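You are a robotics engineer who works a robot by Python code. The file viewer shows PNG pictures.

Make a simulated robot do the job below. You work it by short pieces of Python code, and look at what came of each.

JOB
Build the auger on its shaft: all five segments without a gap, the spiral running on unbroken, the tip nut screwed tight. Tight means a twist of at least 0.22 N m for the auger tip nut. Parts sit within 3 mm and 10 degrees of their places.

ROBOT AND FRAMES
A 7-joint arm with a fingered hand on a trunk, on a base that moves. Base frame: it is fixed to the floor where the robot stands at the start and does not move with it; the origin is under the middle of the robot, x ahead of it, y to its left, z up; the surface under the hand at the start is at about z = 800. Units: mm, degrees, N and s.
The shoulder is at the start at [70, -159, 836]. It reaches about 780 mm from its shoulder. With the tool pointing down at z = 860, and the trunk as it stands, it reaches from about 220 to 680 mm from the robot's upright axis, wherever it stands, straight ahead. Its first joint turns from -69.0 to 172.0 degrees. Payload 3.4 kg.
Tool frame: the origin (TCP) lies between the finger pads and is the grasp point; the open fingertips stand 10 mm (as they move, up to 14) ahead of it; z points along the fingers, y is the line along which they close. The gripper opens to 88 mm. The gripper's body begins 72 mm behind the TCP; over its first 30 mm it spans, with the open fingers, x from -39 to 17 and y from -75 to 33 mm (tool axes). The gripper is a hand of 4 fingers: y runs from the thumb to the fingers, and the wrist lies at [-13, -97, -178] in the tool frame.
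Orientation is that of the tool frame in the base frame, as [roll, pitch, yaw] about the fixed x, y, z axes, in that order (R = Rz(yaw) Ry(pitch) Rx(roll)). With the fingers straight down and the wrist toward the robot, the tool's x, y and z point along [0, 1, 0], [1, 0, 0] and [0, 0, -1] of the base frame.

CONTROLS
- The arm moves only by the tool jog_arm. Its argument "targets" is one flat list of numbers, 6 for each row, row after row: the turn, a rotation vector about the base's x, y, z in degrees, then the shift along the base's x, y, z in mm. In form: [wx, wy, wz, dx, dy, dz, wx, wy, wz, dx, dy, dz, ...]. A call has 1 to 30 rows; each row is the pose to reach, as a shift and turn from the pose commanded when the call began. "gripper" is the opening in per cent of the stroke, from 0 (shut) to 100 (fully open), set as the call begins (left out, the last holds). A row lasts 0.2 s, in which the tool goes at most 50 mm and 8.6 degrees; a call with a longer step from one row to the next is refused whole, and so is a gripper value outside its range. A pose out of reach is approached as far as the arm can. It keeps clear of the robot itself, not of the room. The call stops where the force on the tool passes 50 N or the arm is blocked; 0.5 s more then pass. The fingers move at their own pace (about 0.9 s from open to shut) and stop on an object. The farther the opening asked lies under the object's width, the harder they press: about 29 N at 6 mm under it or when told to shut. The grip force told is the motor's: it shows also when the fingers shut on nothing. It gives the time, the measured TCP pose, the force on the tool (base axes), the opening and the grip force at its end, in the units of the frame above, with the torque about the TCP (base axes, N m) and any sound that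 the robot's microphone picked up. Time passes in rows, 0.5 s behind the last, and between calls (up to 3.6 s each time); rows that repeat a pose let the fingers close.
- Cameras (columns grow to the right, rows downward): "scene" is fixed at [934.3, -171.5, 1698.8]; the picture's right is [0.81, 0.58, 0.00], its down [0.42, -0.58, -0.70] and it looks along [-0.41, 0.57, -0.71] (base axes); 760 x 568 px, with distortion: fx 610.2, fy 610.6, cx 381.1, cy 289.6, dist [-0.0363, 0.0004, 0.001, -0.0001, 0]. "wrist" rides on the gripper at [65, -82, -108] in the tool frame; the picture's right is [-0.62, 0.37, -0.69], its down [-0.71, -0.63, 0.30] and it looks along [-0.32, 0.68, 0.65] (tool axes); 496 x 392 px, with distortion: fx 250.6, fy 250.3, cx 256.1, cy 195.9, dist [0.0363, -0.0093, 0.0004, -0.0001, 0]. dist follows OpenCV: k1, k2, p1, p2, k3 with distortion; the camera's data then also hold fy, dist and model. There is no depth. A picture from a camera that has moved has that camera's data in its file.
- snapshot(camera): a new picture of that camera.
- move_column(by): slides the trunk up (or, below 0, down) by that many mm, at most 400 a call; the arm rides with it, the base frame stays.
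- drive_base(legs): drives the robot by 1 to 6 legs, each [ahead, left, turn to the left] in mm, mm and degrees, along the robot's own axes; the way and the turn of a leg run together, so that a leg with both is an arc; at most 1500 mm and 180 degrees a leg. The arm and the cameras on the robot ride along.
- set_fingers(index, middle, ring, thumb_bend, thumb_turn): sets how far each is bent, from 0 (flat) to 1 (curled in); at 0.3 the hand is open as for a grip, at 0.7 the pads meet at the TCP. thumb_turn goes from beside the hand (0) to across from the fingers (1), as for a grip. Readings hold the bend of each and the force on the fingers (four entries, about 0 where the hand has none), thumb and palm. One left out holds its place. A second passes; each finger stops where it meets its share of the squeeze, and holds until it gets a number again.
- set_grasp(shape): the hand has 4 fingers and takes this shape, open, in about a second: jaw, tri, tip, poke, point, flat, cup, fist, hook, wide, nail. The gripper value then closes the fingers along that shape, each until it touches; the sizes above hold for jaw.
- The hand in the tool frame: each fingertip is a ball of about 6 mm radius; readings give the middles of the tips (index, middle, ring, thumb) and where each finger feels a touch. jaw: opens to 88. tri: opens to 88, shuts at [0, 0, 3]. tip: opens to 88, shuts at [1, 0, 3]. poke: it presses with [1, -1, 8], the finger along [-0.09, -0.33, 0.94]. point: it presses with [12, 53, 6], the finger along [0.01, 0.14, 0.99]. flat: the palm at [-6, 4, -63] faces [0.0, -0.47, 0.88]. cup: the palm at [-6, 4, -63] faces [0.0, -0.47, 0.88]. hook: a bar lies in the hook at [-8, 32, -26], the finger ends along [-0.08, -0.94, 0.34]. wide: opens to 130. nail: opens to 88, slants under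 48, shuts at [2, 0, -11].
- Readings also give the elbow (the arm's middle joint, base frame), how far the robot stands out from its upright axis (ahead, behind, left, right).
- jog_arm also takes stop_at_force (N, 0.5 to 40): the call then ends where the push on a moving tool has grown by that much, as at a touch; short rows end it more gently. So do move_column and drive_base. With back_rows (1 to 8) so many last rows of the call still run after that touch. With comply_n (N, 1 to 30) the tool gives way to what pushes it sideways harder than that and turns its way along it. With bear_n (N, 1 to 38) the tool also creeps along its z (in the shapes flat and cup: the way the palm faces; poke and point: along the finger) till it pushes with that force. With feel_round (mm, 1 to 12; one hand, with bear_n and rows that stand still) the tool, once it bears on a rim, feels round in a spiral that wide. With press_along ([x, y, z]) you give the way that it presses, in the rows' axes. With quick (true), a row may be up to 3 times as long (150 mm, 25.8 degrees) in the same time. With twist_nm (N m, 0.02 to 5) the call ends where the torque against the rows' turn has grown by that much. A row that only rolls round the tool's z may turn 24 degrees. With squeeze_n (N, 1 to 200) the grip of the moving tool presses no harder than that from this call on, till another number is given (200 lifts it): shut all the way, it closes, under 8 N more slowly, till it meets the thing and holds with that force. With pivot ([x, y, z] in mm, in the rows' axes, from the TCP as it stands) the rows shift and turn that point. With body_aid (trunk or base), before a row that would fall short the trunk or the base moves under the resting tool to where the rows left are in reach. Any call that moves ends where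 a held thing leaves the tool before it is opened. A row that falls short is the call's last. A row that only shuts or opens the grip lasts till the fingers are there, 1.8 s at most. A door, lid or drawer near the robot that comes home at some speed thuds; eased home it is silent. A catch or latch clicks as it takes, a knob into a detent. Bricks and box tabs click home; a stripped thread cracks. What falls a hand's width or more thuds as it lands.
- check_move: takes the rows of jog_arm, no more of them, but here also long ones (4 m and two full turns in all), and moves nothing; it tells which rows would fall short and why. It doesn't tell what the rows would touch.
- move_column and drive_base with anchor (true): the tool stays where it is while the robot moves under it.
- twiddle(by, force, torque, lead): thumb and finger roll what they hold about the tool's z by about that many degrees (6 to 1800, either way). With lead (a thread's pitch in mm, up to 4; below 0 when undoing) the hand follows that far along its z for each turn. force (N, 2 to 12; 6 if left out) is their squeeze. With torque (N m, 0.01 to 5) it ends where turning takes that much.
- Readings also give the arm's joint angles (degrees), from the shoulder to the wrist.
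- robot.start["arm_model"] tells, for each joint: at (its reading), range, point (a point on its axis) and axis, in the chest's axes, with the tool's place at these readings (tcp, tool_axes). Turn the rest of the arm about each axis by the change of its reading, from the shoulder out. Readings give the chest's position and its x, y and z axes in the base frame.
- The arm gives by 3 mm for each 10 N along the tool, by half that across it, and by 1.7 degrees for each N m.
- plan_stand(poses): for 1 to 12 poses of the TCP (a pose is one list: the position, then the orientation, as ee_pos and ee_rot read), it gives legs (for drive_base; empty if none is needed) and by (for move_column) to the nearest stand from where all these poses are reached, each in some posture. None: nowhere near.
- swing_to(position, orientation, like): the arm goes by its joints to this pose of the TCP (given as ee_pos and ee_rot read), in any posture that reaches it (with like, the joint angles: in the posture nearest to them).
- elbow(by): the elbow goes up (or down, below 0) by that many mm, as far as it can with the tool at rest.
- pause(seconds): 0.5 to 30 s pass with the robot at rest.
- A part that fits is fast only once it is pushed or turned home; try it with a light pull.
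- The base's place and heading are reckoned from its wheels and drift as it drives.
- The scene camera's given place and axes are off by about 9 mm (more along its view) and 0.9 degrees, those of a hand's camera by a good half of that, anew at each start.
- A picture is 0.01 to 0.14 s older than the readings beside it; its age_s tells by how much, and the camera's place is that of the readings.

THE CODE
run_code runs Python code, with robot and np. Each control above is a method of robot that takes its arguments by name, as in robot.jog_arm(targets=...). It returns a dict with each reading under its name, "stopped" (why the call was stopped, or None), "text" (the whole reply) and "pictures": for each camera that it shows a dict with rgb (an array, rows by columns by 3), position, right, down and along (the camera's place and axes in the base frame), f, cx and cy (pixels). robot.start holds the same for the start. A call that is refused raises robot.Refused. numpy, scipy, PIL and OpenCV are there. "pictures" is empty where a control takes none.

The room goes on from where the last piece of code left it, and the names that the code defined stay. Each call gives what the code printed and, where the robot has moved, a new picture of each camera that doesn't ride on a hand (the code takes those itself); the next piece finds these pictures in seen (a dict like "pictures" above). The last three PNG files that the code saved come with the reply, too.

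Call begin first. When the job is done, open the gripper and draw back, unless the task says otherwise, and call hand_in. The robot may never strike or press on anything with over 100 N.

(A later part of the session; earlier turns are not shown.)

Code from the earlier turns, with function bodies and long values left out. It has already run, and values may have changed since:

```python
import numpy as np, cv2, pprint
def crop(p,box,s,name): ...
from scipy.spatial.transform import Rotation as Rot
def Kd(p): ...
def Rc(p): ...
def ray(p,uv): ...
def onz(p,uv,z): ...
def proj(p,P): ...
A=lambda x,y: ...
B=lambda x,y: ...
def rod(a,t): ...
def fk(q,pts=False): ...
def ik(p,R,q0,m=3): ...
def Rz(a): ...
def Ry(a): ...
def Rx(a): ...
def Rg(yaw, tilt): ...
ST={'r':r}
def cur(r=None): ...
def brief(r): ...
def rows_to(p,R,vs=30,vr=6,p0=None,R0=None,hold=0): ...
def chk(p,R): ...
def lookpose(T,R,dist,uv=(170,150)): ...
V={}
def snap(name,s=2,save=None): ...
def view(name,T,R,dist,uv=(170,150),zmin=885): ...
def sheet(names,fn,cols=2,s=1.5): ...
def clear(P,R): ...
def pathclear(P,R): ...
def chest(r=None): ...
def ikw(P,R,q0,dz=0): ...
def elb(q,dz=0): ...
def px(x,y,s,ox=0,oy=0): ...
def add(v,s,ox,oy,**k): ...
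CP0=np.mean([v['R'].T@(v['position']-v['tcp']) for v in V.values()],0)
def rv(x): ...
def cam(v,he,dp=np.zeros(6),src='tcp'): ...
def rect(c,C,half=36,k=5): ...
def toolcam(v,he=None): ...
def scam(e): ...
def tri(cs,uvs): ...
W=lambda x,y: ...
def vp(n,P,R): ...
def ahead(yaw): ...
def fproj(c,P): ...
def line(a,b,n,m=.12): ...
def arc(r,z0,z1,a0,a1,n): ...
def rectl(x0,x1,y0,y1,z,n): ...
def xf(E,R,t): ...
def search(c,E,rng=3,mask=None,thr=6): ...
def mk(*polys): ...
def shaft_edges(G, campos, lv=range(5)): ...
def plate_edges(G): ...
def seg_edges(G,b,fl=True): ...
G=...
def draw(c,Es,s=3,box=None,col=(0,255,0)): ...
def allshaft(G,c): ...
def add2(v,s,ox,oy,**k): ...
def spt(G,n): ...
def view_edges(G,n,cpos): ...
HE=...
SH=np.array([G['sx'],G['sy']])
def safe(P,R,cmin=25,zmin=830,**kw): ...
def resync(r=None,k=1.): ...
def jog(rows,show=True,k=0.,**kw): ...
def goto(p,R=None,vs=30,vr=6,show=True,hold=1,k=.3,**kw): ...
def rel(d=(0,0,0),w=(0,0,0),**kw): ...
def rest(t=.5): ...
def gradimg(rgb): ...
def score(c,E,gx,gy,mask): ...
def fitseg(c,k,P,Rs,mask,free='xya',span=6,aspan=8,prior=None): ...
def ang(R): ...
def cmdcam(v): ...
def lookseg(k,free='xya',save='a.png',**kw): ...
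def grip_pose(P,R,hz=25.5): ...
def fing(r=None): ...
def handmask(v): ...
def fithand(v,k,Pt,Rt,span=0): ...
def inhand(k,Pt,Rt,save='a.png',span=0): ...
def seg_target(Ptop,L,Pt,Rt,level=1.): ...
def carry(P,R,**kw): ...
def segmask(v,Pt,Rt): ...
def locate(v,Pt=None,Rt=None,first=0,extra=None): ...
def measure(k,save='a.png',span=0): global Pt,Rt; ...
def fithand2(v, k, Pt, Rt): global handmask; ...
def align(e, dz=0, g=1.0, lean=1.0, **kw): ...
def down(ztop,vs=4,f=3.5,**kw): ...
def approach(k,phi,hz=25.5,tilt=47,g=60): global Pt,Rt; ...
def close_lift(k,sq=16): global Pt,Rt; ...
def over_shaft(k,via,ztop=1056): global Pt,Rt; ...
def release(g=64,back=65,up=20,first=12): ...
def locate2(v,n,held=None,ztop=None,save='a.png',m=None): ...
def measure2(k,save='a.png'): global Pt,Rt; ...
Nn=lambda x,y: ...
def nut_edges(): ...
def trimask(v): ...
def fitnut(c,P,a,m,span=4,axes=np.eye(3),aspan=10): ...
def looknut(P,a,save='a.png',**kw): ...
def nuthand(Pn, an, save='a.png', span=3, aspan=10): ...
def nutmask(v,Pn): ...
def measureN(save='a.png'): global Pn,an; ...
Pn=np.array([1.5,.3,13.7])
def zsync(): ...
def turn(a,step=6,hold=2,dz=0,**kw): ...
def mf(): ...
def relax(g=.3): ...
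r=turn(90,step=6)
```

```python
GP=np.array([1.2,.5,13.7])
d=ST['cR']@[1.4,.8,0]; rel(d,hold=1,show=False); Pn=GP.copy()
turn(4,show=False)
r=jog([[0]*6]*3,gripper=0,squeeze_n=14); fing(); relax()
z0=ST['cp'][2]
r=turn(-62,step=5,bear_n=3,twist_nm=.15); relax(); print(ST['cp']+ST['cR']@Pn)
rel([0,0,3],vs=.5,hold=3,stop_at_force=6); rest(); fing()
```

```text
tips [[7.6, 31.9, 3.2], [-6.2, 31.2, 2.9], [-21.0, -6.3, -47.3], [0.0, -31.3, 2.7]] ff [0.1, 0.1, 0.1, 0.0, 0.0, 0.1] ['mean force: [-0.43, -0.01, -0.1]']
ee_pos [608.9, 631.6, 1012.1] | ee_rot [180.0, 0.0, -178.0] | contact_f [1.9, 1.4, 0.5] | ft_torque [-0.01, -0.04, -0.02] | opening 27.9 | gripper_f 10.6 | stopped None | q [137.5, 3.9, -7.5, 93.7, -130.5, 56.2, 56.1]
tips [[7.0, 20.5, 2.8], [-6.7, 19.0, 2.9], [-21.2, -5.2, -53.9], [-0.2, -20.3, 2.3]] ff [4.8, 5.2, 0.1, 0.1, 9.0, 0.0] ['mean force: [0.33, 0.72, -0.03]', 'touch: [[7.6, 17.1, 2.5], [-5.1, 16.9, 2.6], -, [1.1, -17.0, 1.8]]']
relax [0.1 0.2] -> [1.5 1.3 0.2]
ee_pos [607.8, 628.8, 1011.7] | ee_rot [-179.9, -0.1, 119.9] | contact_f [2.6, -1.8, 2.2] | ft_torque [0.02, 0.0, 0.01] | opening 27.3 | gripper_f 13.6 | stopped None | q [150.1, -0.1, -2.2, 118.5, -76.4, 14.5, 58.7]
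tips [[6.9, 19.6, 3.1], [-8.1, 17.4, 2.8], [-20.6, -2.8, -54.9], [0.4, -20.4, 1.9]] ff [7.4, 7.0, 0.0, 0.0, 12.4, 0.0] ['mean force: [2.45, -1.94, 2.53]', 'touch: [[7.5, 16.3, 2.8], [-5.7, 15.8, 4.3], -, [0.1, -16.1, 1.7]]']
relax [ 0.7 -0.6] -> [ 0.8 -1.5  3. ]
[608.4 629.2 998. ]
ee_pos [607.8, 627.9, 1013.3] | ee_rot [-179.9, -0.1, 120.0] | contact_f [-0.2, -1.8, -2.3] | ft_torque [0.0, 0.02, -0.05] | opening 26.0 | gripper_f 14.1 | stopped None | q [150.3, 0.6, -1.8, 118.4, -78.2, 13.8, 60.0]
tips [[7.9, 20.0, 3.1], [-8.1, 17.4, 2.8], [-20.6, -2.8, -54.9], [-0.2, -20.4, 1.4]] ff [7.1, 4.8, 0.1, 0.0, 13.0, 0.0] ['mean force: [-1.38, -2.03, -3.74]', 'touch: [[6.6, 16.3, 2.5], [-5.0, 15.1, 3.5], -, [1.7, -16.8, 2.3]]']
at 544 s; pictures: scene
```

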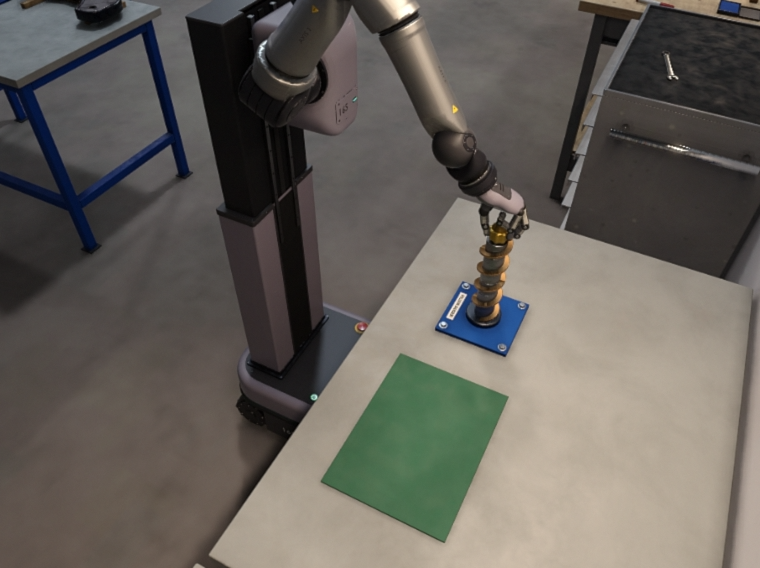

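```python
def nutgap(save=None):
    v=snap('last'); P,a,E=fitnut(toolcam(v),np.array([1.5,.8,14.5]),23,trimask(v),4,np.diag([1.,-1,-1]),10)
    p,Rw,q=locate2(v,5,nutmask(v,P),save=None,m=trimask(v)); cpos=p+Rw@(CP0+HE[:3]); X=p+Rw@P+[0,0,25]; d=X-cpos
    t=((SH-cpos[:2])@d[:2])/(d[:2]@d[:2]); Xt=cpos+t*d; Pt_=Rw.T@(Xt-[0,0,25]-p)
    print('   gap %.1f'%(Xt[2]-25-G['sz']-160),'lateral',Xt[:2]-SH,'nut in tool',Pt_,'an %.1f'%a)
    if save: crop(v,(120,160,320,340),5,save)
    return Pt_,a
ZG=1012.5
def stroke(twist=.12,sq=14,a=-90,save=None):
    global Pn
    r=jog([[0]*6]*2,gripper=58,show=False)
    Rq=Rg(120,0); c=ST['cp']+ST['cR']@Pn
    turn((120-(ang(ST['cR'])-90))%360,step=7,hold=0,dz=ZG-ST['cp'][2],show=False) if False else goto(np.r_[(c-Rq@Pn)[:2],ZG],Rq,vr=7,k=0,hold=2,show=False,stop_at_force=None) 
    P,a_=nutgap(save); d=np.clip(ST['cR']@((P-GP)*[1,1,0]),-2.5,2.5); rel(d,[0,0,float(np.clip(a_-23.5,-8,8))],hold=1,show=False)
    r=jog([[0]*6]*3,gripper=0,squeeze_n=sq,show=False); f0=mf()
    y0=(ang(ST['cR'])-90)%360
    r=turn(30-y0 if a==-90 else a,step=5,bear_n=2,twist_nm=twist)
    return r
_goto=goto
def goto(p,R=None,**kw): return _goto(p,R,**{k:v for k,v in kw.items() if v is not None})
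rel([0,0,-1.8],show=False)
for i in range(4):
    r=stroke(save='a.png' if i==3 else None)
    if r['stopped'] or 'out of reach' in r['text']: break
```

```text
gap 5.0 lateral [ 0.6 -0.1] nut in tool [ 1.9  2.7 12.8] an 23.1
ee_pos [608.9, 628.9, 1011.8] | ee_rot [-179.9, -0.1, 119.6] | contact_f [3.9, -1.4, 1.5] | ft_torque [0.04, -0.09, 0.02] | opening 25.1 | gripper_f 13.8 | stopped None | q [149.9, -1.9, -3.2, 118.5, -76.5, 16.1, 60.1]
tips [[8.4, 19.0, 4.6], [-6.9, 17.4, 2.9], [-21.8, -3.2, -55.4], [0.9, -21.0, 2.3]] ff [8.7, 8.4, 0.1, 0.1, 13.6, 0.0] ['mean force: [4.02, -1.28, 1.87]', 'touch: [[7.7, 16.1, 4.2], [-5.1, 15.2, 5.1], -, [1.2, -17.3, 1.6]]']
   gap 4.9 lateral [ 0.8 -0.1] nut in tool [ 2.   1.  12.1] an 22.1
ee_pos [607.8, 628.3, 1010.1] | ee_rot [-179.9, -0.1, 119.8] | contact_f [3.8, -2.2, 2.0] | ft_torque [0.02, -0.03, 0.03] | opening 25.4 | gripper_f 13.7 | stopped None | q [149.6, -3.7, -4.1, 118.6, -75.4, 17.9, 59.9]
tips [[7.6, 19.7, 3.9], [-8.5, 18.2, 3.7], [-21.7, -3.8, -54.8], [1.4, -21.1, 2.3]] ff [8.2, 7.6, 0.0, 0.0, 12.9, 0.0] ['mean force: [3.38, -1.52, 2.07]', 'touch: [[7.0, 16.0, 3.3], [-5.6, 13.6, 3.8], -, [0.8, -16.9, 2.1]]']
   gap 4.9 lateral [ 0.9 -0.1] nut in tool [ 1.3  0.9 12.7] an 24.6
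ee_pos [608.3, 629.2, 1009.7] | ee_rot [-179.9, 0.0, 119.5] | contact_f [3.1, -1.4, 2.8] | ft_torque [-0.02, -0.02, 0.03] | opening 26.5 | gripper_f 13.4 | stopped None | q [149.6, -5.4, -5.1, 118.7, -75.5, 19.4, 61.4]
tips [[8.7, 20.6, 3.4], [-8.0, 17.5, 2.9], [-20.5, -3.0, -54.2], [-0.1, -20.0, 1.9]] ff [9.0, 6.8, 0.0, 0.1, 13.4, 0.1] ['mean force: [2.59, -1.96, 1.77]', 'touch: [[6.6, 16.8, 3.0], [-5.6, 15.0, 4.0], -, [0.6, -16.4, 2.2]]']
   gap 4.4 lateral [ 0.8 -0.1] nut in tool [ 1.4  1.5 13.7] an 24.5
ee_pos [607.0, 629.9, 1010.8] | ee_rot [-180.0, 0.0, 119.6] | contact_f [3.4, -1.9, 2.6] | ft_torque [0.02, 0.0, 0.05] | opening 25.3 | gripper_f 14.2 | stopped None | q [149.4, -7.7, -6.3, 118.6, -75.9, 21.4, 63.3]
tips [[6.8, 19.5, 4.2], [-7.0, 17.9, 3.1], [-22.1, -2.9, -55.4], [-1.7, -20.9, 1.5]] ff [8.9, 6.8, 0.1, 0.0, 13.3, 0.1] ['mean force: [3.72, -1.78, 1.68]', 'touch: [[6.1, 15.7, 3.2], [-4.7, 13.9, 4.3], -, [0.4, -17.2, 1.8]]']
at 594 s; pictures: scene, a.png
```

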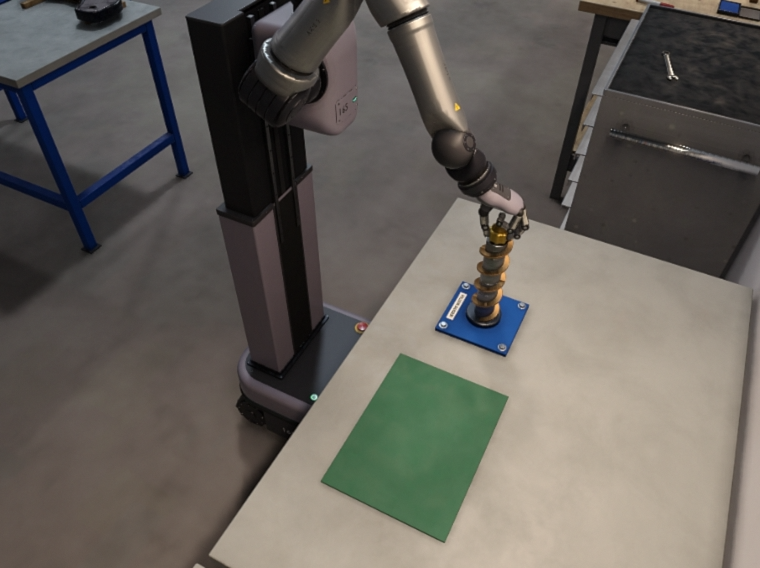

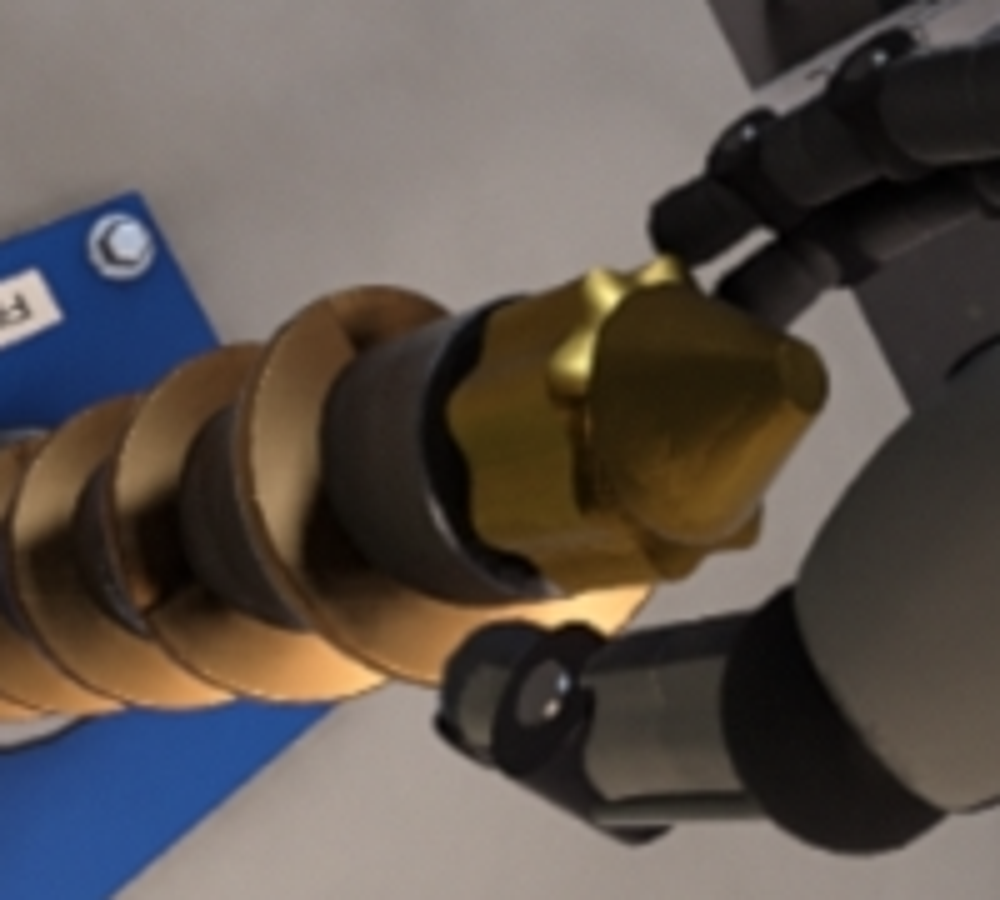

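```python
def turn(a,step=6,hold=2,dz=0,sh=(0,0),quiet=False,**kw):
    off=ST['cR']@Pn*[1,1,0]; n=int(np.ceil(abs(a)/step)); rows=[]
    for i in range(1,n+1):
        t=a*i/n; rows.append(np.r_[0,0,t,off-Rz(t)@off+np.array([sh[0],sh[1],dz])*i/n])
    rows=(rows+[rows[-1]]*hold)[:30]
    r=jog(rows,**kw)
    if 'bear_n' in kw: zsync()
    if not quiet: fing()
    return r
def rewind(save=None,yaw=120):
    q2=ST['r']['joint angles'][1]
    r=jog([[0]*6]*2,gripper=58,show=False)
    Rq=Rg(yaw,0); c=ST['cp']+ST['cR']@Pn-[1.2,-.6,0]
    goto(np.r_[(c-Rq@Pn)[:2],ZG],Rq,vr=7,k=0,hold=2,show=False)
    if q2<-6:
        r=robot.elbow(by=-12); ST['r']=r; print('   elbow',r['joint angles'])
    P,a_=nutgap(save); d=np.clip(ST['cR']@((P-GP)*[1,1,0]),-2.5,2.5); rel(d,[0,0,float(np.clip(a_-23.5,-8,8))],hold=1,show=False)
def stroke(twist=.12,sq=14,save=None):
    rewind(save)
    r=jog([[0]*6]*3,gripper=0,squeeze_n=sq,show=False)
    y0=(ang(ST['cR'])-90)%360
    r=turn(30-y0,step=5,sh=(1.2,-.6),quiet=True,bear_n=2,twist_nm=twist); print('   mean',mf())
    return r
for i in range(6):
    r=stroke(save='a.png')
    if r['stopped'] or 'out of reach' in r['text']: break
```

```text
elbow [127.4, -9.4, -20.4, 79.8, -126.2, 81.8, 36.5]
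   gap 4.1 lateral [ 1.  -0.2] nut in tool [ 0.7 -1.3 14. ] an 27.4
ee_pos [608.5, 627.8, 1012.4] | ee_rot [180.0, -0.2, 134.7] | contact_f [1.8, 0.2, 0.6] | ft_torque [0.03, -0.02, 0.04] | opening 26.5 | gripper_f 13.8 | stopped stopped in row 18: the arm was blocked (upper arm on the robot's body); the commanded pose is now the measured one | q [143.4, -19.5, -19.1, 114.4, -82.9, 45.3, 64.8]
   mean [1.8 0.2 0.6]
at 607 s; pictures: scene, a.png
```

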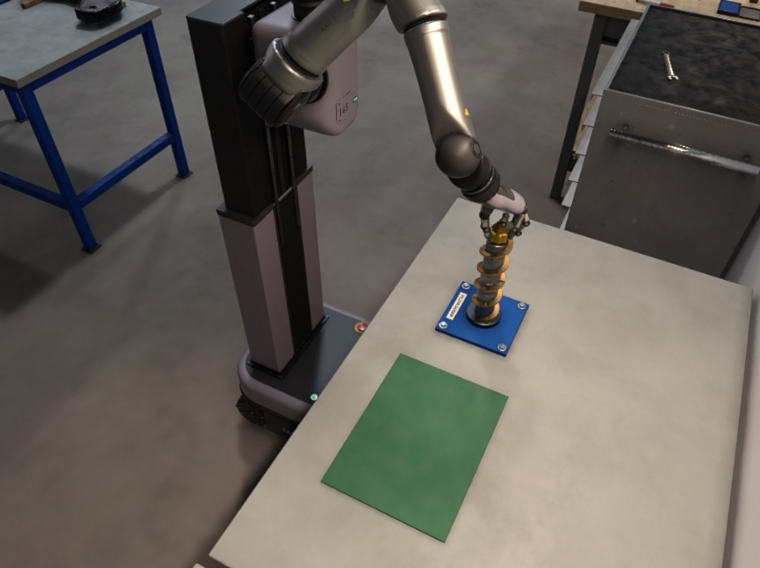

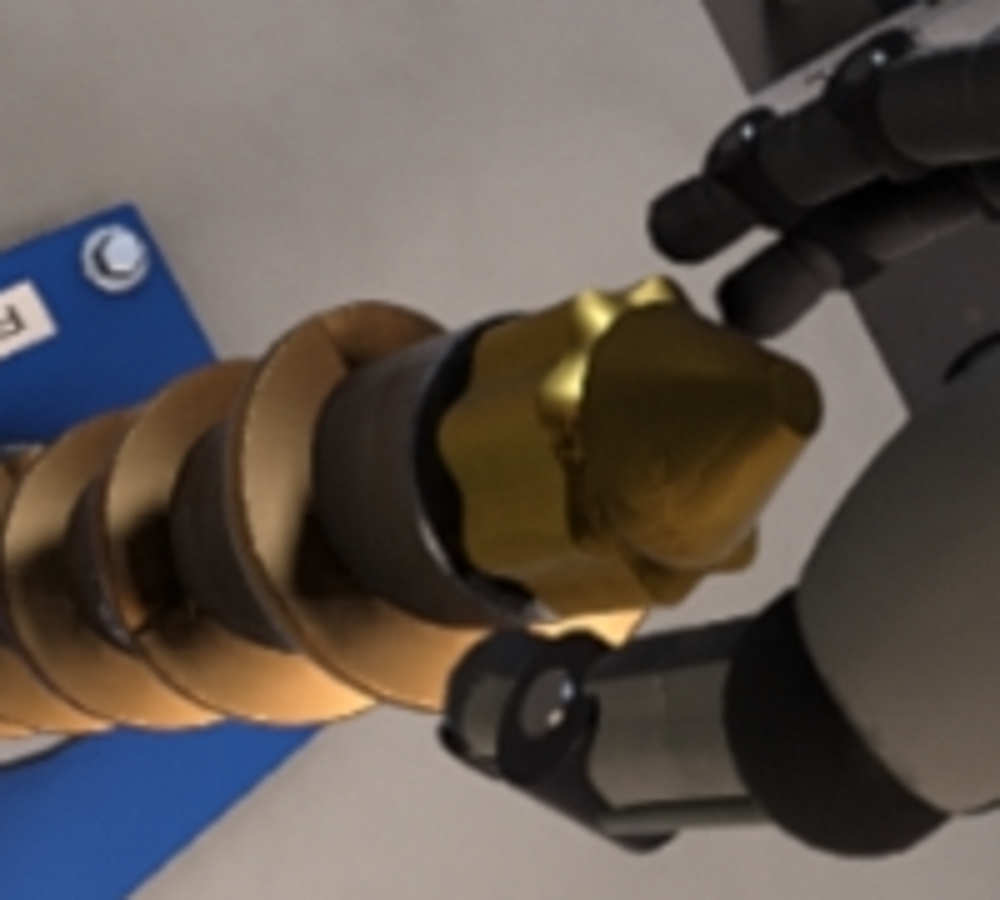

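```python
resync()
r=turn(25,step=5,hold=1,gripper=58)
rel([0,0,70],vs=10)
goto([640,440,1080],Rg(40,0),vs=20,vr=4); print(ST['r']['elbow'])
```

```text
ee_pos [609.2, 628.8, 1011.5] | ee_rot [179.8, -0.2, 159.4] | contact_f [-0.2, -0.4, 0.4] | ft_torque [0.03, 0.03, 0.0] | opening 51.9 | gripper_f 0.1 | stopped None | q [140.0, -9.1, -17.4, 104.4, -103.6, 53.3, 56.5]
tips [[6.9, 32.1, 4.0], [-7.7, 32.3, 3.7], [-20.3, -6.3, -47.1], [0.0, -31.8, 3.0]] ff [0.1, 0.1, 0.0, 0.0, 0.1, 0.1] []
ee_pos [609.7, 629.2, 1081.5] | ee_rot [179.8, -0.2, 159.3] | contact_f [0.3, -0.7, -0.6] | ft_torque [0.0, 0.0, 0.03] | opening 51.9 | gripper_f 0.1 | stopped None | q [148.3, -11.8, -19.8, 102.9, -110.3, 59.8, 66.8]
ee_pos [641.5, 440.3, 1079.1] | ee_rot [179.8, 0.1, 129.9] | contact_f [-0.8, -0.2, 0.6] | ft_torque [-0.02, 0.0, -0.01] | opening 51.9 | gripper_f 0.0 | stopped None | q [143.7, 2.7, -39.4, 98.1, -109.0, 56.5, 72.4]
[373.3, 525.4, 1406.8]
at 614 s; pictures: scene
```

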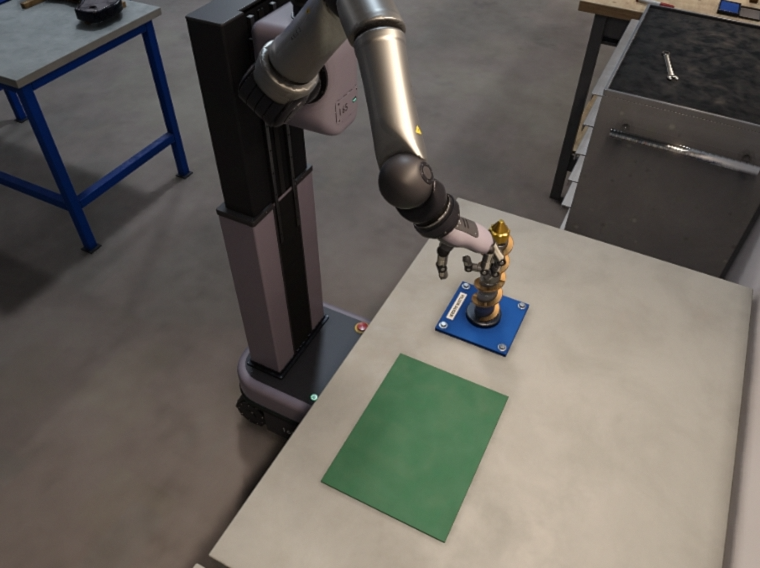

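```python
c,C=chest(); print(c)
for q0 in([115,45,45,86,-25,-65,-100],[100,50,65,86,-35,-65,-90]):
    q=np.array(q0,float); print(q0)
    for yaw in range(135,-31,-5):
        q,e=ikw([608,630,1012],Rg(yaw,0),q)
        if yaw%15==0: print('   ',yaw,round(e,1),q.round(),elb(q).round())
    
q,e=ikw([640,440,1120],Rg(75,0),[125,55,35,85,-20,-45,-75]); print(q,e,elb(q))
```

```text
[  96.8  670.  1196.3]
[115, 45, 45, 86, -25, -65, -100]
    135 0.0 [ 113.   34.   49.   72.  -25.  -80. -109.] [ 443.  427. 1273.]
    120 0.0 [116.  39.  46.  79. -24. -69. -97.] [ 431.  404. 1281.]
    105 0.0 [121.  43.  42.  87. -24. -58. -85.] [ 416.  386. 1291.]
    90 0.0 [127.  45.  37.  95. -25. -45. -72.] [ 402.  374. 1304.]
    75 0.0 [134.  44.  28. 102. -26. -32. -58.] [ 389.  373. 1325.]
    60 0.0 [141.  37.  19. 109. -24. -19. -44.] [ 380.  392. 1357.]
    45 0.0 [146.  27.  11. 114. -17.  -7. -32.] [ 372.  431. 1391.]
    30 0.0 [149.  15.   6. 118.  -6.   2. -21.] [ 363.  484. 1415.]
    15 0.0 [151.   2.   3. 121.   6.   7. -11.] [ 351.  544. 1427.]
    0 0.0 [152. -12.   1. 121.  19.   5.  -0.] [ 334.  608. 1424.]
    -15 0.0 [151. -11.   6. 119.  93.  15. -60.] [ 337.  606. 1423.]
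    -30 0.0 [149.  -9.  11. 115. 108.  29. -62.] [ 346.  601. 1419.]
[100, 50, 65, 86, -35, -65, -90]
    135 0.0 [ 104.   39.   66.   72.  -38.  -85. -102.] [ 444.  411. 1240.]
    120 0.0 [106.  44.  64.  79. -38. -74. -89.] [ 431.  387. 1244.]
    105 0.0 [109.  49.  62.  87. -40. -63. -75.] [ 416.  366. 1249.]
    90 0.0 [113.  53.  57.  95. -45. -52. -59.] [ 402.  349. 1257.]
    75 0.0 [120.  55.  50. 102. -52. -41. -40.] [ 389.  340. 1270.]
    60 0.0 [129.  53.  40. 109. -63. -31. -15.] [ 380.  342. 1295.]
    45 0.0 [140.  44.  26. 114. -78. -21.  19.] [ 375.  368. 1340.]
    30 0.0 [ 142.   40.   24.  118. -103.  -24.   59.] [ 375.  384. 1355.]
    15 0.0 [ 140.   38.   28.  121. -113.  -36.   83.] [ 381.  392. 1355.]
    0 0.0 [ 139.   34.   31.  121. -112.  -47.   99.] [ 390.  411. 1360.]
    -15 0.0 [ 137.   29.   33.  119. -107.  -56.  111.] [ 398.  435. 1364.]
    -30 0.0 [135.  24.  36. 115. -99. -63. 122.] [ 407.  460. 1365.]
[145.5  59.9  27.6  77.  -29.  -71.  -71. ] 0.0008779362512774638 [ 335.5  310.9 1307. ]
at 614 s; pictures: none, as the robot has not moved
```

```python
goto([620,430,1140],Rg(40,0),vs=20)
qg,e=ikw([620,430,1140],Rg(70,0),[130,65,45,80,-45,-71,-55]); qs=np.array(ST['r']['joint angles']); print(qg,e)
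cl=[]
for t in np.linspace(0,1,15):
    p,R=fk(qs+(qg-qs)*t); cl.append(np.r_[C@p+c,clear(C@p+c,C@R)])
print(np.array(cl).round())
if np.array(cl)[:,3].min()>60 and e<1:
    r=robot.swing_to(position=[620,430,1140],orientation=Rot.from_matrix(Rg(70,0)).as_euler('xyz',degrees=True).tolist(),like=qg.tolist()); ST['r']=r; brief(r); resync(); print(r['elbow'])
```

```text
ee_pos [618.9, 431.2, 1138.8] | ee_rot [179.8, 0.1, 129.9] | contact_f [-0.2, 0.3, -0.8] | ft_torque [0.02, 0.02, 0.01] | opening 51.9 | gripper_f 0.1 | stopped None | q [151.3, -0.8, -44.4, 99.1, -115.0, 63.2, 77.9]
[140.1  72.   48.8  82.9 -47.2 -77.  -55.1] 0.0005984133004015588
[[ 619.  433. 1141.  205. 1148.]
 [ 658.  437. 1122.  205. 1123.]
 [ 691.  441. 1108.  213. 1104.]
 [ 719.  444. 1098.  199. 1091.]
 [ 740.  444. 1091.  182. 1082.]
 [ 753.  442. 1085.  170. 1076.]
 [ 759.  439. 1080.  163. 1073.]
 [ 758.  436. 1076.  160. 1072.]
 [ 751.  435. 1073.  163. 1073.]
 [ 738.  435. 1073.  171. 1076.]
 [ 721.  437. 1077.  186. 1076.]
 [ 700.  439. 1085.  205. 1083.]
 [ 676.  440. 1099.  188. 1097.]
 [ 650.  438. 1118.  180. 1119.]
 [ 621.  431. 1140.  188. 1147.]]
ee_pos [619.7, 428.4, 1140.8] | ee_rot [179.9, 0.1, 159.8] | contact_f [-0.2, 0.8, 0.4] | ft_torque [0.0, 0.01, 0.03] | opening 51.9 | gripper_f 0.1 | stopped None | q [144.1, 71.3, 43.8, 83.4, -45.6, -75.9, -55.6]
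[312.0, 283.0, 1274.9]
at 619 s; pictures: scene
```

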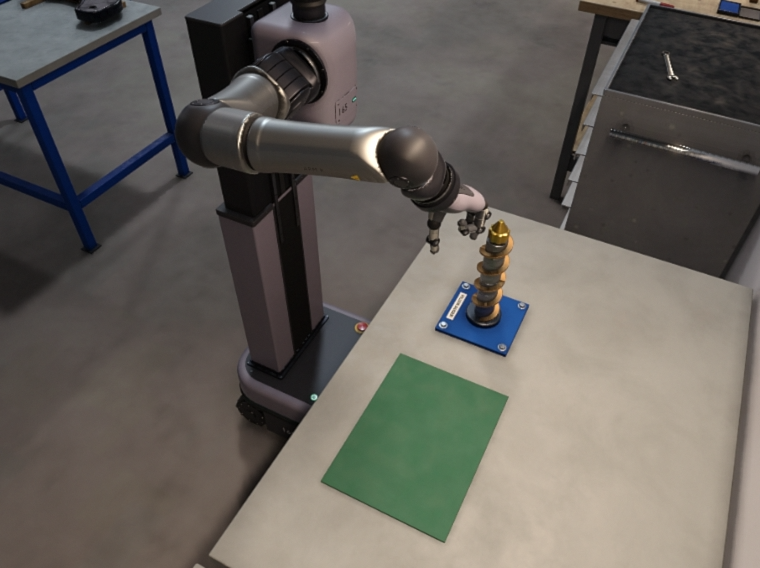

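```python
Rq=Rg(134.7,0); AXC=np.array([607.5,630.5]); T=np.r_[AXC,0]-Rq@Pn*[1,1,0]
print(chk(T+[0,0,1075],Rq)[:150])
goto(T+[0,0,1075],Rq,vs=18,vr=5,hold=2); goto(T+[0,0,1050],Rq,vs=8,hold=2,stop_at_force=3)
r=goto(T+[0,0,ZG],Rq,vs=4,hold=2,stop_at_force=3); fing()
P,a_=nutgap('a.png')
rows=[[0,0,-90*(i+1)/18,0,0,0] for i in range(18)]; print(robot.check_move(targets=[float(x) for x in np.ravel(rows)])['text'][:200])
```

```text
every row is in reach
fingertips at the last pose, as now bent (base frame): [[581.0, 650.0, 1070.0], [592.0, 661.0, 1071.0], [628.0, 643.0, 1121.0], 
ee_pos [607.3, 633.6, 1073.7] | ee_rot [180.0, -0.2, -135.1] | contact_f [-0.3, -0.5, -0.4] | ft_torque [-0.01, 0.0, -0.03] | opening 51.9 | gripper_f 0.1 | stopped None | q [115.3, 35.4, 57.0, 70.6, -28.1, -88.0, -101.6]
ee_pos [609.5, 631.4, 1049.8] | ee_rot [180.0, -0.2, -135.2] | contact_f [-0.4, -0.2, 0.0] | ft_torque [0.02, -0.03, 0.01] | opening 51.9 | gripper_f 0.1 | stopped None | q [111.6, 36.3, 58.6, 71.1, -30.8, -86.0, -102.2]
ee_pos [608.5, 631.1, 1011.9] | ee_rot [180.0, -0.2, -135.2] | contact_f [-0.4, 0.6, 0.2] | ft_torque [0.03, 0.0, 0.0] | opening 51.9 | gripper_f 0.0 | stopped None | q [108.1, 36.2, 57.2, 71.6, -31.6, -82.2, -104.7]
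tips [[6.9, 32.1, 4.0], [-7.7, 32.3, 3.7], [-20.3, -6.3, -47.1], [0.0, -31.8, 3.0]] ff [0.0, 0.1, 0.0, 0.1, 0.0, 0.0] ['mean force: [-0.01, -0.18, -0.15]']
   gap 3.2 lateral [1.7 0.2] nut in tool [ 1.1  1.4 14.1] an 27.8
every row is in reach
fingertips at the last pose, as now bent (base frame): [[627.0, 659.0, 1008.0], [638.0, 649.0, 1009.0], [620.0, 613.0, 1059.0], [586.0, 609.0, 1009.0]]
at 626 s; pictures: scene, a.png
```

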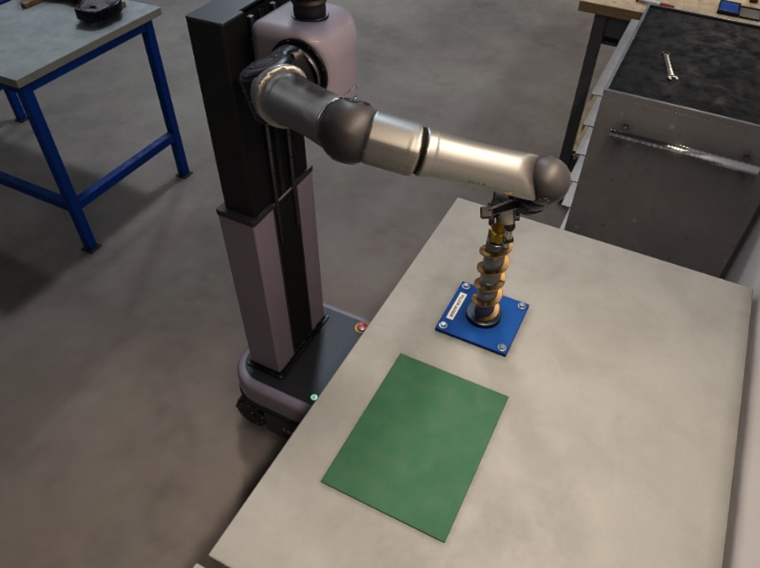

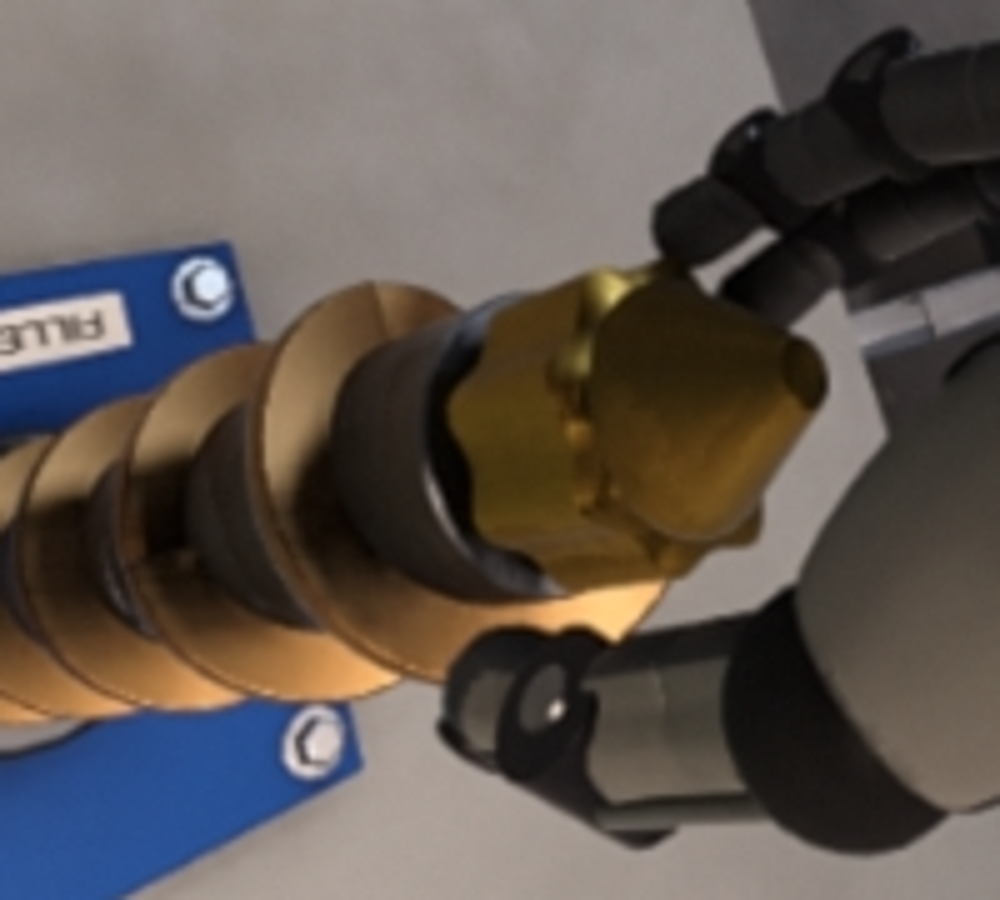

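```python
SHF=np.zeros(2)
def rewind(save=None,yaw=135):
    r=jog([[0]*6]*2,gripper=58,show=False)
    Rq=Rg(yaw,0); c=ST['cp']+ST['cR']@Pn-np.r_[SHF,0]
    goto(np.r_[(c-Rq@Pn)[:2],ZG],Rq,vr=7,k=0,hold=2,show=False)
    P,a_=nutgap(save); d=np.clip(ST['cR']@((P-GP)*[1,1,0]),-2.5,2.5); rel(d,[0,0,float(np.clip((a_-24)*.6,-5,5))],hold=1,show=False)
def grip_turn(twist=.12,sq=14):
    r=jog([[0]*6]*3,gripper=0,squeeze_n=sq,show=False)
    y0=(ang(ST['cR'])-90)%360
    r=turn(45-y0,step=5,sh=SHF,quiet=True,bear_n=2,twist_nm=twist); print('   mean',mf()); return r
rel(ST['cR']@[0,.7,0],show=False)
for i in range(6):
    if i: rewind('a.png')
    r=grip_turn()
    if r['stopped'] or 'out of reach' in r['text'] or r['joint angles'][1]<15: break
    SHF=np.clip(SHF+mf()[:2]*.2,-2,2)
```

```text
ee_pos [609.9, 629.7, 1010.3] | ee_rot [-180.0, 0.1, 135.0] | contact_f [2.4, -2.5, 1.7] | ft_torque [-0.01, -0.03, 0.06] | opening 25.2 | gripper_f 14.0 | stopped None | q [145.3, 29.4, 13.1, 114.2, -38.2, -7.5, -12.1]
   mean [ 2.2 -2.5  1.4]
   gap 3.5 lateral [1.2 0.1] nut in tool [ 2.6 -0.4 13. ] an 27.8
ee_pos [607.5, 627.6, 1009.8] | ee_rot [179.9, 0.1, 135.2] | contact_f [1.1, 0.2, 0.9] | ft_torque [0.04, -0.03, 0.03] | opening 28.5 | gripper_f 11.8 | stopped None | q [145.6, 29.1, 12.5, 114.5, -34.3, -7.0, -16.1]
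   mean [ 1.1 -1.3  2. ]
   gap 3.5 lateral [0.5 0.1] nut in tool [ 1.1  1.1 14.6] an 25.6
ee_pos [608.5, 629.2, 1011.1] | ee_rot [-179.9, -0.2, 135.2] | contact_f [1.8, 1.1, 0.8] | ft_torque [0.06, -0.04, 0.04] | opening 27.2 | gripper_f 13.9 | stopped None | q [145.9, 29.0, 12.5, 114.3, -31.0, -7.5, -18.9]
   mean [ 2.5 -0.6  2.3]
   gap 2.5 lateral [0. 0.] nut in tool [ 1.8 -1.1 15.4] an 28.3
ee_pos [607.4, 628.5, 1012.0] | ee_rot [-180.0, 0.3, 135.1] | contact_f [0.0, 0.7, 2.0] | ft_torque [0.0, -0.01, 0.03] | opening 26.7 | gripper_f 13.9 | stopped None | q [146.0, 28.2, 12.0, 114.3, -28.2, -6.9, -21.5]
   mean [0.2 0.2 1.4]
   gap 2.6 lateral [-1.2 -0.1] nut in tool [ 1.4  0.2 13.7] an 32.0
ee_pos [607.2, 630.0, 1009.1] | ee_rot [-179.9, 0.2, 135.0] | contact_f [-2.3, 3.1, 0.8] | ft_torque [0.06, -0.01, 0.06] | opening 27.4 | gripper_f 14.3 | stopped None | q [145.7, 27.9, 11.7, 114.3, -25.5, -6.6, -24.0]
   mean [-1.4  2.4  2. ]
   gap 3.4 lateral [-0.6 -0.1] nut in tool [ 2.1  0.9 14. ] an 26.1
ee_pos [607.3, 627.4, 1010.2] | ee_rot [180.0, -0.1, 135.4] | contact_f [-1.4, 0.7, 1.6] | ft_torque [0.01, 0.02, 0.04] | opening 28.5 | gripper_f 10.5 | stopped None | q [145.8, 28.5, 11.7, 114.4, -24.2, -6.8, -26.0]
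   mean [-0.9  1.1  1.5]
at 694 s; pictures: scene, a.png
```

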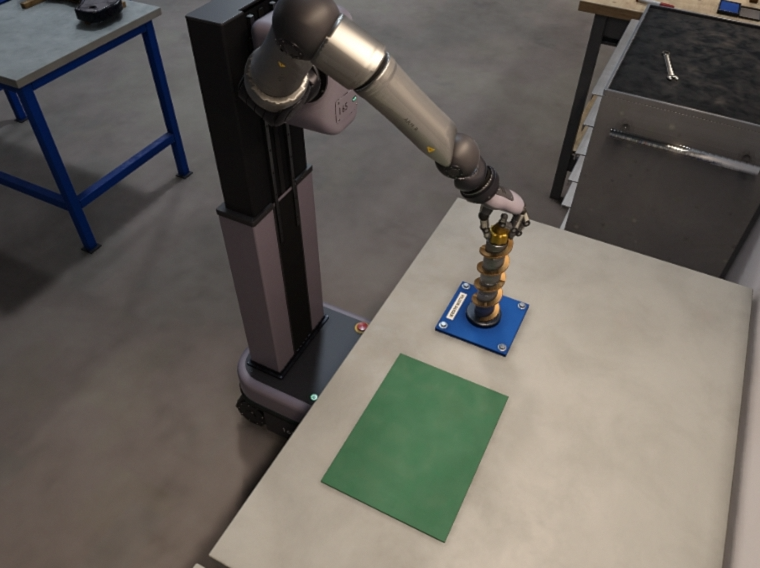

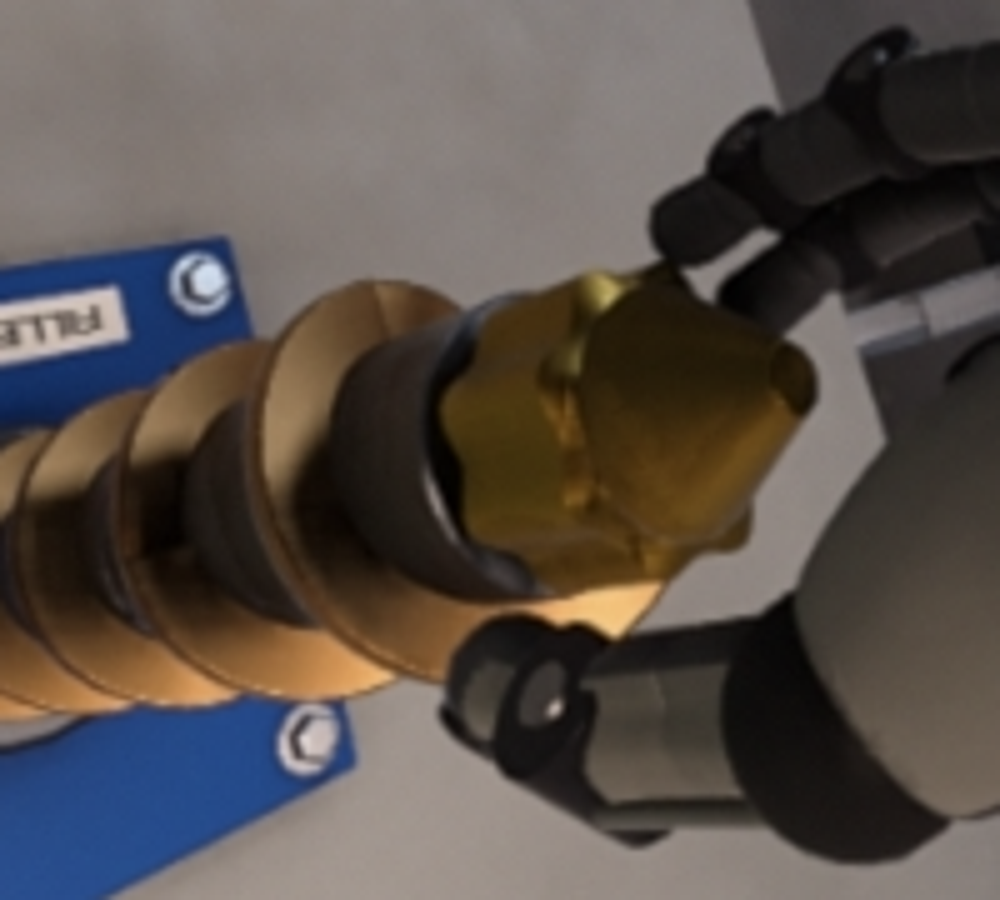

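```python
ZG=1012.
for i in range(8):
    rewind('a.png')
    r=grip_turn()
    if r['stopped'] or 'out of reach' in r['text'] or r['joint angles'][1]<15 or r['ft_torque'][2]>.11: break
    SHF=np.clip(SHF+mf()[:2]*.15,-2,2)
print(r['text'])
```

```text
gap 2.8 lateral [0.5 0. ] nut in tool [-0.6  1.6 14.2] an 26.6
ee_pos [608.9, 628.5, 1009.9] | ee_rot [-179.8, -0.4, 135.2] | contact_f [0.4, -0.6, 2.6] | ft_torque [0.03, -0.06, 0.06] | opening 24.8 | gripper_f 13.7 | stopped None | q [145.6, 27.9, 11.9, 113.8, -22.3, -7.4, -27.2]
   mean [ 0.6 -0.5  1.4]
   gap 2.2 lateral [0.1 0. ] nut in tool [ 1.8  0.5 16. ] an 28.0
ee_pos [607.9, 628.1, 1011.5] | ee_rot [179.9, 0.1, 135.1] | contact_f [3.7, 0.2, 2.4] | ft_torque [0.0, 0.0, 0.05] | opening 26.2 | gripper_f 13.9 | stopped None | q [146.2, 27.5, 11.4, 114.4, -21.2, -6.6, -28.0]
   mean [ 2.1 -1.   2. ]
   gap 1.9 lateral [0.6 0.1] nut in tool [ 1.6 -0.7 15. ] an 27.5
ee_pos [608.9, 629.9, 1010.9] | ee_rot [179.8, 0.2, 135.1] | contact_f [0.0, 1.5, 2.7] | ft_torque [0.03, 0.0, 0.04] | opening 26.9 | gripper_f 14.2 | stopped None | q [146.1, 27.3, 11.2, 114.4, -20.2, -6.2, -28.9]
   mean [-0.1  0.6  2.2]
   gap 2.5 lateral [0.1 0. ] nut in tool [ 2.1 -0.  13.8] an 27.9
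ee_pos [609.6, 630.6, 1009.9] | ee_rot [179.7, 0.1, 176.9] | contact_f [-0.7, 2.5, -0.3] | ft_torque [0.03, -0.01, 0.11] | opening 27.4 | gripper_f 13.8 | stopped stopped in row 12: the torque grew by the amount asked; the commanded pose is now the measured one | q [127.5, 45.1, 35.4, 96.5, -25.7, -42.2, -69.1]
   mean [-0.7  2.5 -0.3]
time: 740.7
ee_pos: [609.6, 630.6, 1009.9]
ee_rot: [179.7, 0.1, 176.9]
contact_force: [-0.7, 2.5, -0.3]
ft_torque: [0.03, -0.01, 0.11]
opening: 27.4
gripper_force: 13.8
shape: tri
bend: [0.57, 0.58, 1.0, 0.56, 1.0]
finger forces: [10.0, 4.9, 0.0, 0.0, 11.6, 0.0]
fingertips: [[6.9, 19.7, 4.7], [-7.7, 18.7, 2.6], [-20.6, -2.8, -55.5], [1.2, -19.6, 2.3]]
touch: [[7.1, 16.7, 4.3], [-6.1, 15.8, 2.8], -, [2.2, -15.4, 2.5]]
joint angles: [127.5, 45.1, 35.4, 96.5, -25.7, -42.2, -69.1]
elbow: [398.3, 372.8, 1307.4]
joints allow a turn about the tool's z of: [90.0, -130.0]
trunk travel left (down, up): [-820.0, 20.0]
robot x, y, heading: [97.8, 668.5, 9.5]
stands out: [541.0, 241.0, 252.0, 424.0]
chest position: [97.0, 668.8, 1197.2]
chest axes: [[0.9864, 0.1646, -0.001], [-0.1646, 0.9864, 0.001], [0.0011, -0.0008, 1.0]]
stops so far: 2
stopped in row 12: the torque grew by the amount asked; the commanded pose is now the measured one
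at 741 s; pictures: scene, a.png
```

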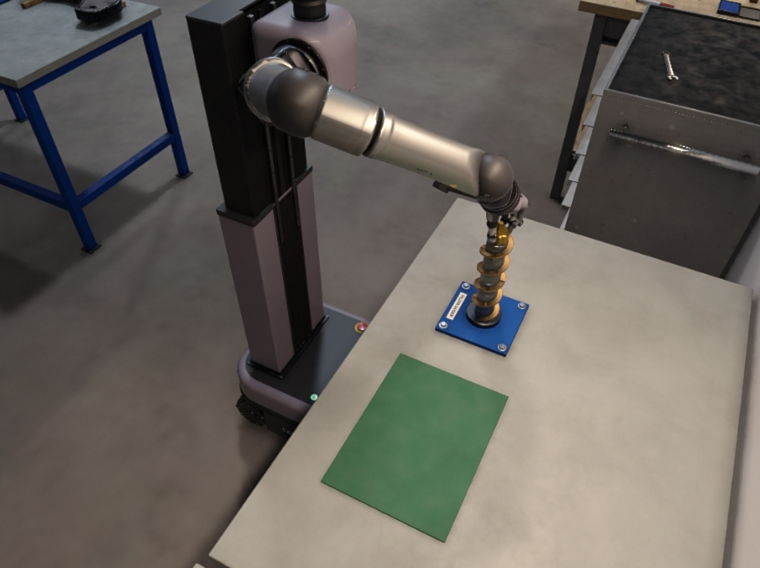

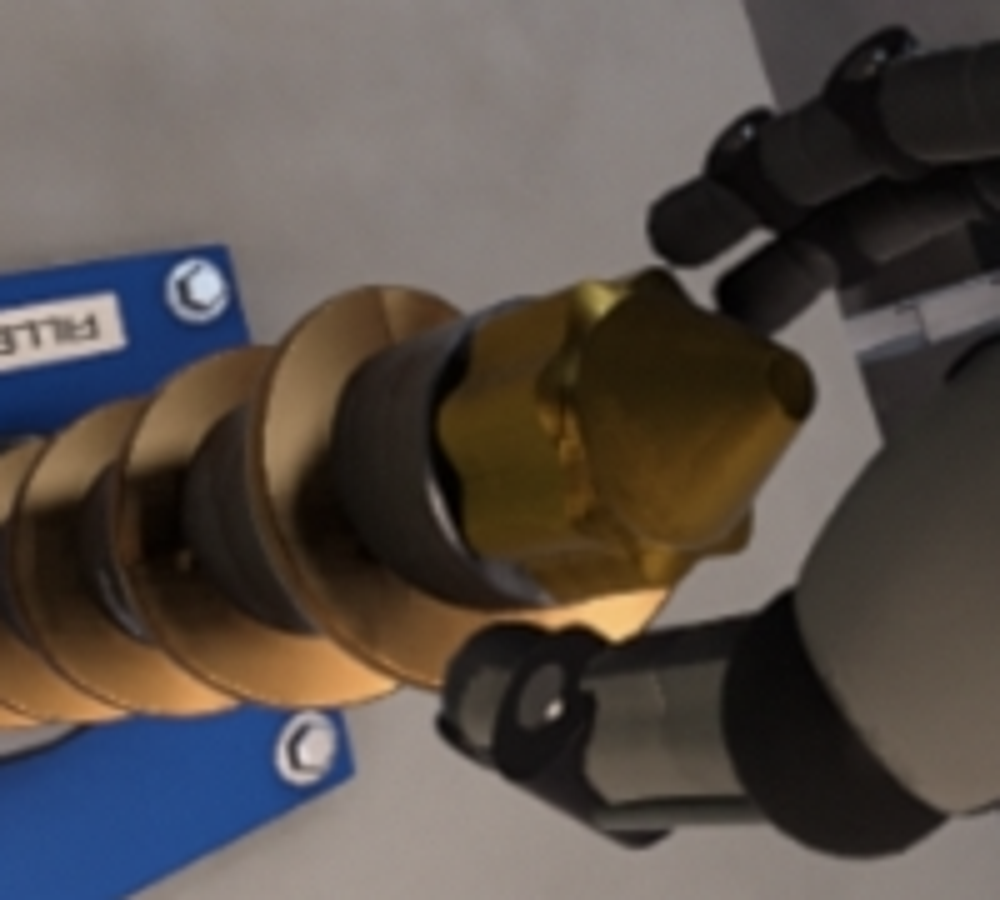

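```python
resync()
def tq(n=4):
    T_=[];F_=[]
    for i in range(n):
        r=rest(.5); T_.append(r['ft_torque'][2]); F_.append(mf())
    return np.mean(T_),np.mean(F_,0)
r=jog([[0]*6]*4,gripper=0,squeeze_n=26); fing(); print(tq())
for i in range(10):
    r=turn(-3,step=1,hold=2,quiet=True,show=False,twist_nm=.15)
    t,f=tq(3); P,a_=nuthand(np.array([1.2,.5,14.5]),23,None,span=2,aspan=15)
    print(i,'yaw %.1f'%(r['ee_rot'][2]-90),'torque %.3f'%t,f,r['gripper_force'],r['fingertips'][0],r['fingertips'][3],r['stopped'])
    if r['stopped']: resync()
    if t>.30: break
fing(); crop(V['last'],(120,160,320,340),5,'a.png')
```

```text
ee_pos [609.9, 630.8, 1010.2] | ee_rot [179.7, 0.2, 176.9] | contact_f [1.4, 2.5, -0.5] | ft_torque [-0.01, -0.01, 0.0] | opening 22.8 | gripper_f 25.6 | stopped None | q [127.5, 45.1, 35.4, 96.5, -25.7, -42.1, -69.1]
tips [[8.3, 19.5, 3.8], [-6.8, 18.7, 2.7], [-21.2, -3.1, -55.4], [-0.1, -20.1, 1.2]] ff [16.0, 12.4, 0.0, 0.0, 23.0, 0.1] ['mean force: [0.57, 1.8, 0.05]', 'touch: [[6.4, 16.2, 4.4], [-4.7, 16.6, 5.2], -, [1.1, -15.5, 2.3]]']
(np.float64(0.019999999999999997), array([0.9, 2.1, 0.7]))
nut in hand [ 1.4  1.2 14.5] 27.0
0 yaw 84.2 torque 0.103 [0.5 3.5 1.3] 25.8 [8.3, 19.5, 3.8] [-1.7, -18.9, 2.2] None
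nut in hand [ 1.4  1.6 14.5] 27.4
1 yaw 81.1 torque 0.123 [0.5 3.8 1.4] 26.8 [8.3, 19.5, 3.8] [-0.7, -18.3, 2.5] None
nut in hand [ 2.1  1.5 14.5] 26.9
2 yaw 78.3 torque 0.163 [1.5 2.1 1.7] 26.1 [8.3, 19.5, 3.8] [1.3, -19.5, 1.8] None
nut in hand [ 2.   1.8 14.5] 26.9
3 yaw 75.1 torque 0.140 [0.2 3.8 1.1] 25.9 [8.3, 19.5, 3.8] [1.3, -19.5, 1.8] None
nut in hand [ 1.6  1.7 14.5] 27.1
4 yaw 72.5 torque 0.167 [-0.1  1.2  1.7] 26.3 [8.3, 19.5, 3.8] [0.8, -18.6, 3.0] None
nut in hand [ 2.   1.6 14.5] 26.4
5 yaw 69.2 torque 0.177 [0.8 0.2 2. ] 26.3 [8.3, 19.5, 3.8] [1.1, -18.8, 1.6] None
nut in hand [ 1.9  1.8 14.5] 26.8
6 yaw 66.2 torque 0.183 [2.1 2.  1.8] 26.5 [8.3, 19.5, 3.8] [1.1, -18.8, 1.6] None
nut in hand [ 2.1  1.5 14.5] 26.1
7 yaw 63.1 torque 0.173 [0.6 0.8 1.9] 25.9 [8.3, 19.5, 3.8] [1.1, -18.8, 1.6] None
nut in hand [ 1.8  1.8 14.5] 25.6
8 yaw 60.6 torque 0.173 [0.8 3.4 1.7] 26.0 [8.3, 19.5, 3.8] [-0.7, -19.1, 2.3] None
nut in hand [ 1.9  1.7 14.5] 22.9
9 yaw 57.6 torque 0.207 [-0.1  0.7  1.8] 25.5 [8.3, 19.5, 3.8] [-0.7, -19.1, 2.3] None
tips [[8.3, 19.5, 3.8], [-6.8, 18.7, 2.7], [-21.1, -2.6, -56.1], [-0.7, -19.1, 2.3]] ff [16.1, 10.5, 0.0, 0.0, 25.0, 0.0] ['mean force: [0.17, 0.68, 1.87]', 'touch: [[6.3, 17.3, 3.5], [-4.4, 15.3, 4.0], -, [0.7, -16.2, 2.1]]']
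at 771 s; pictures: scene, a.png
```

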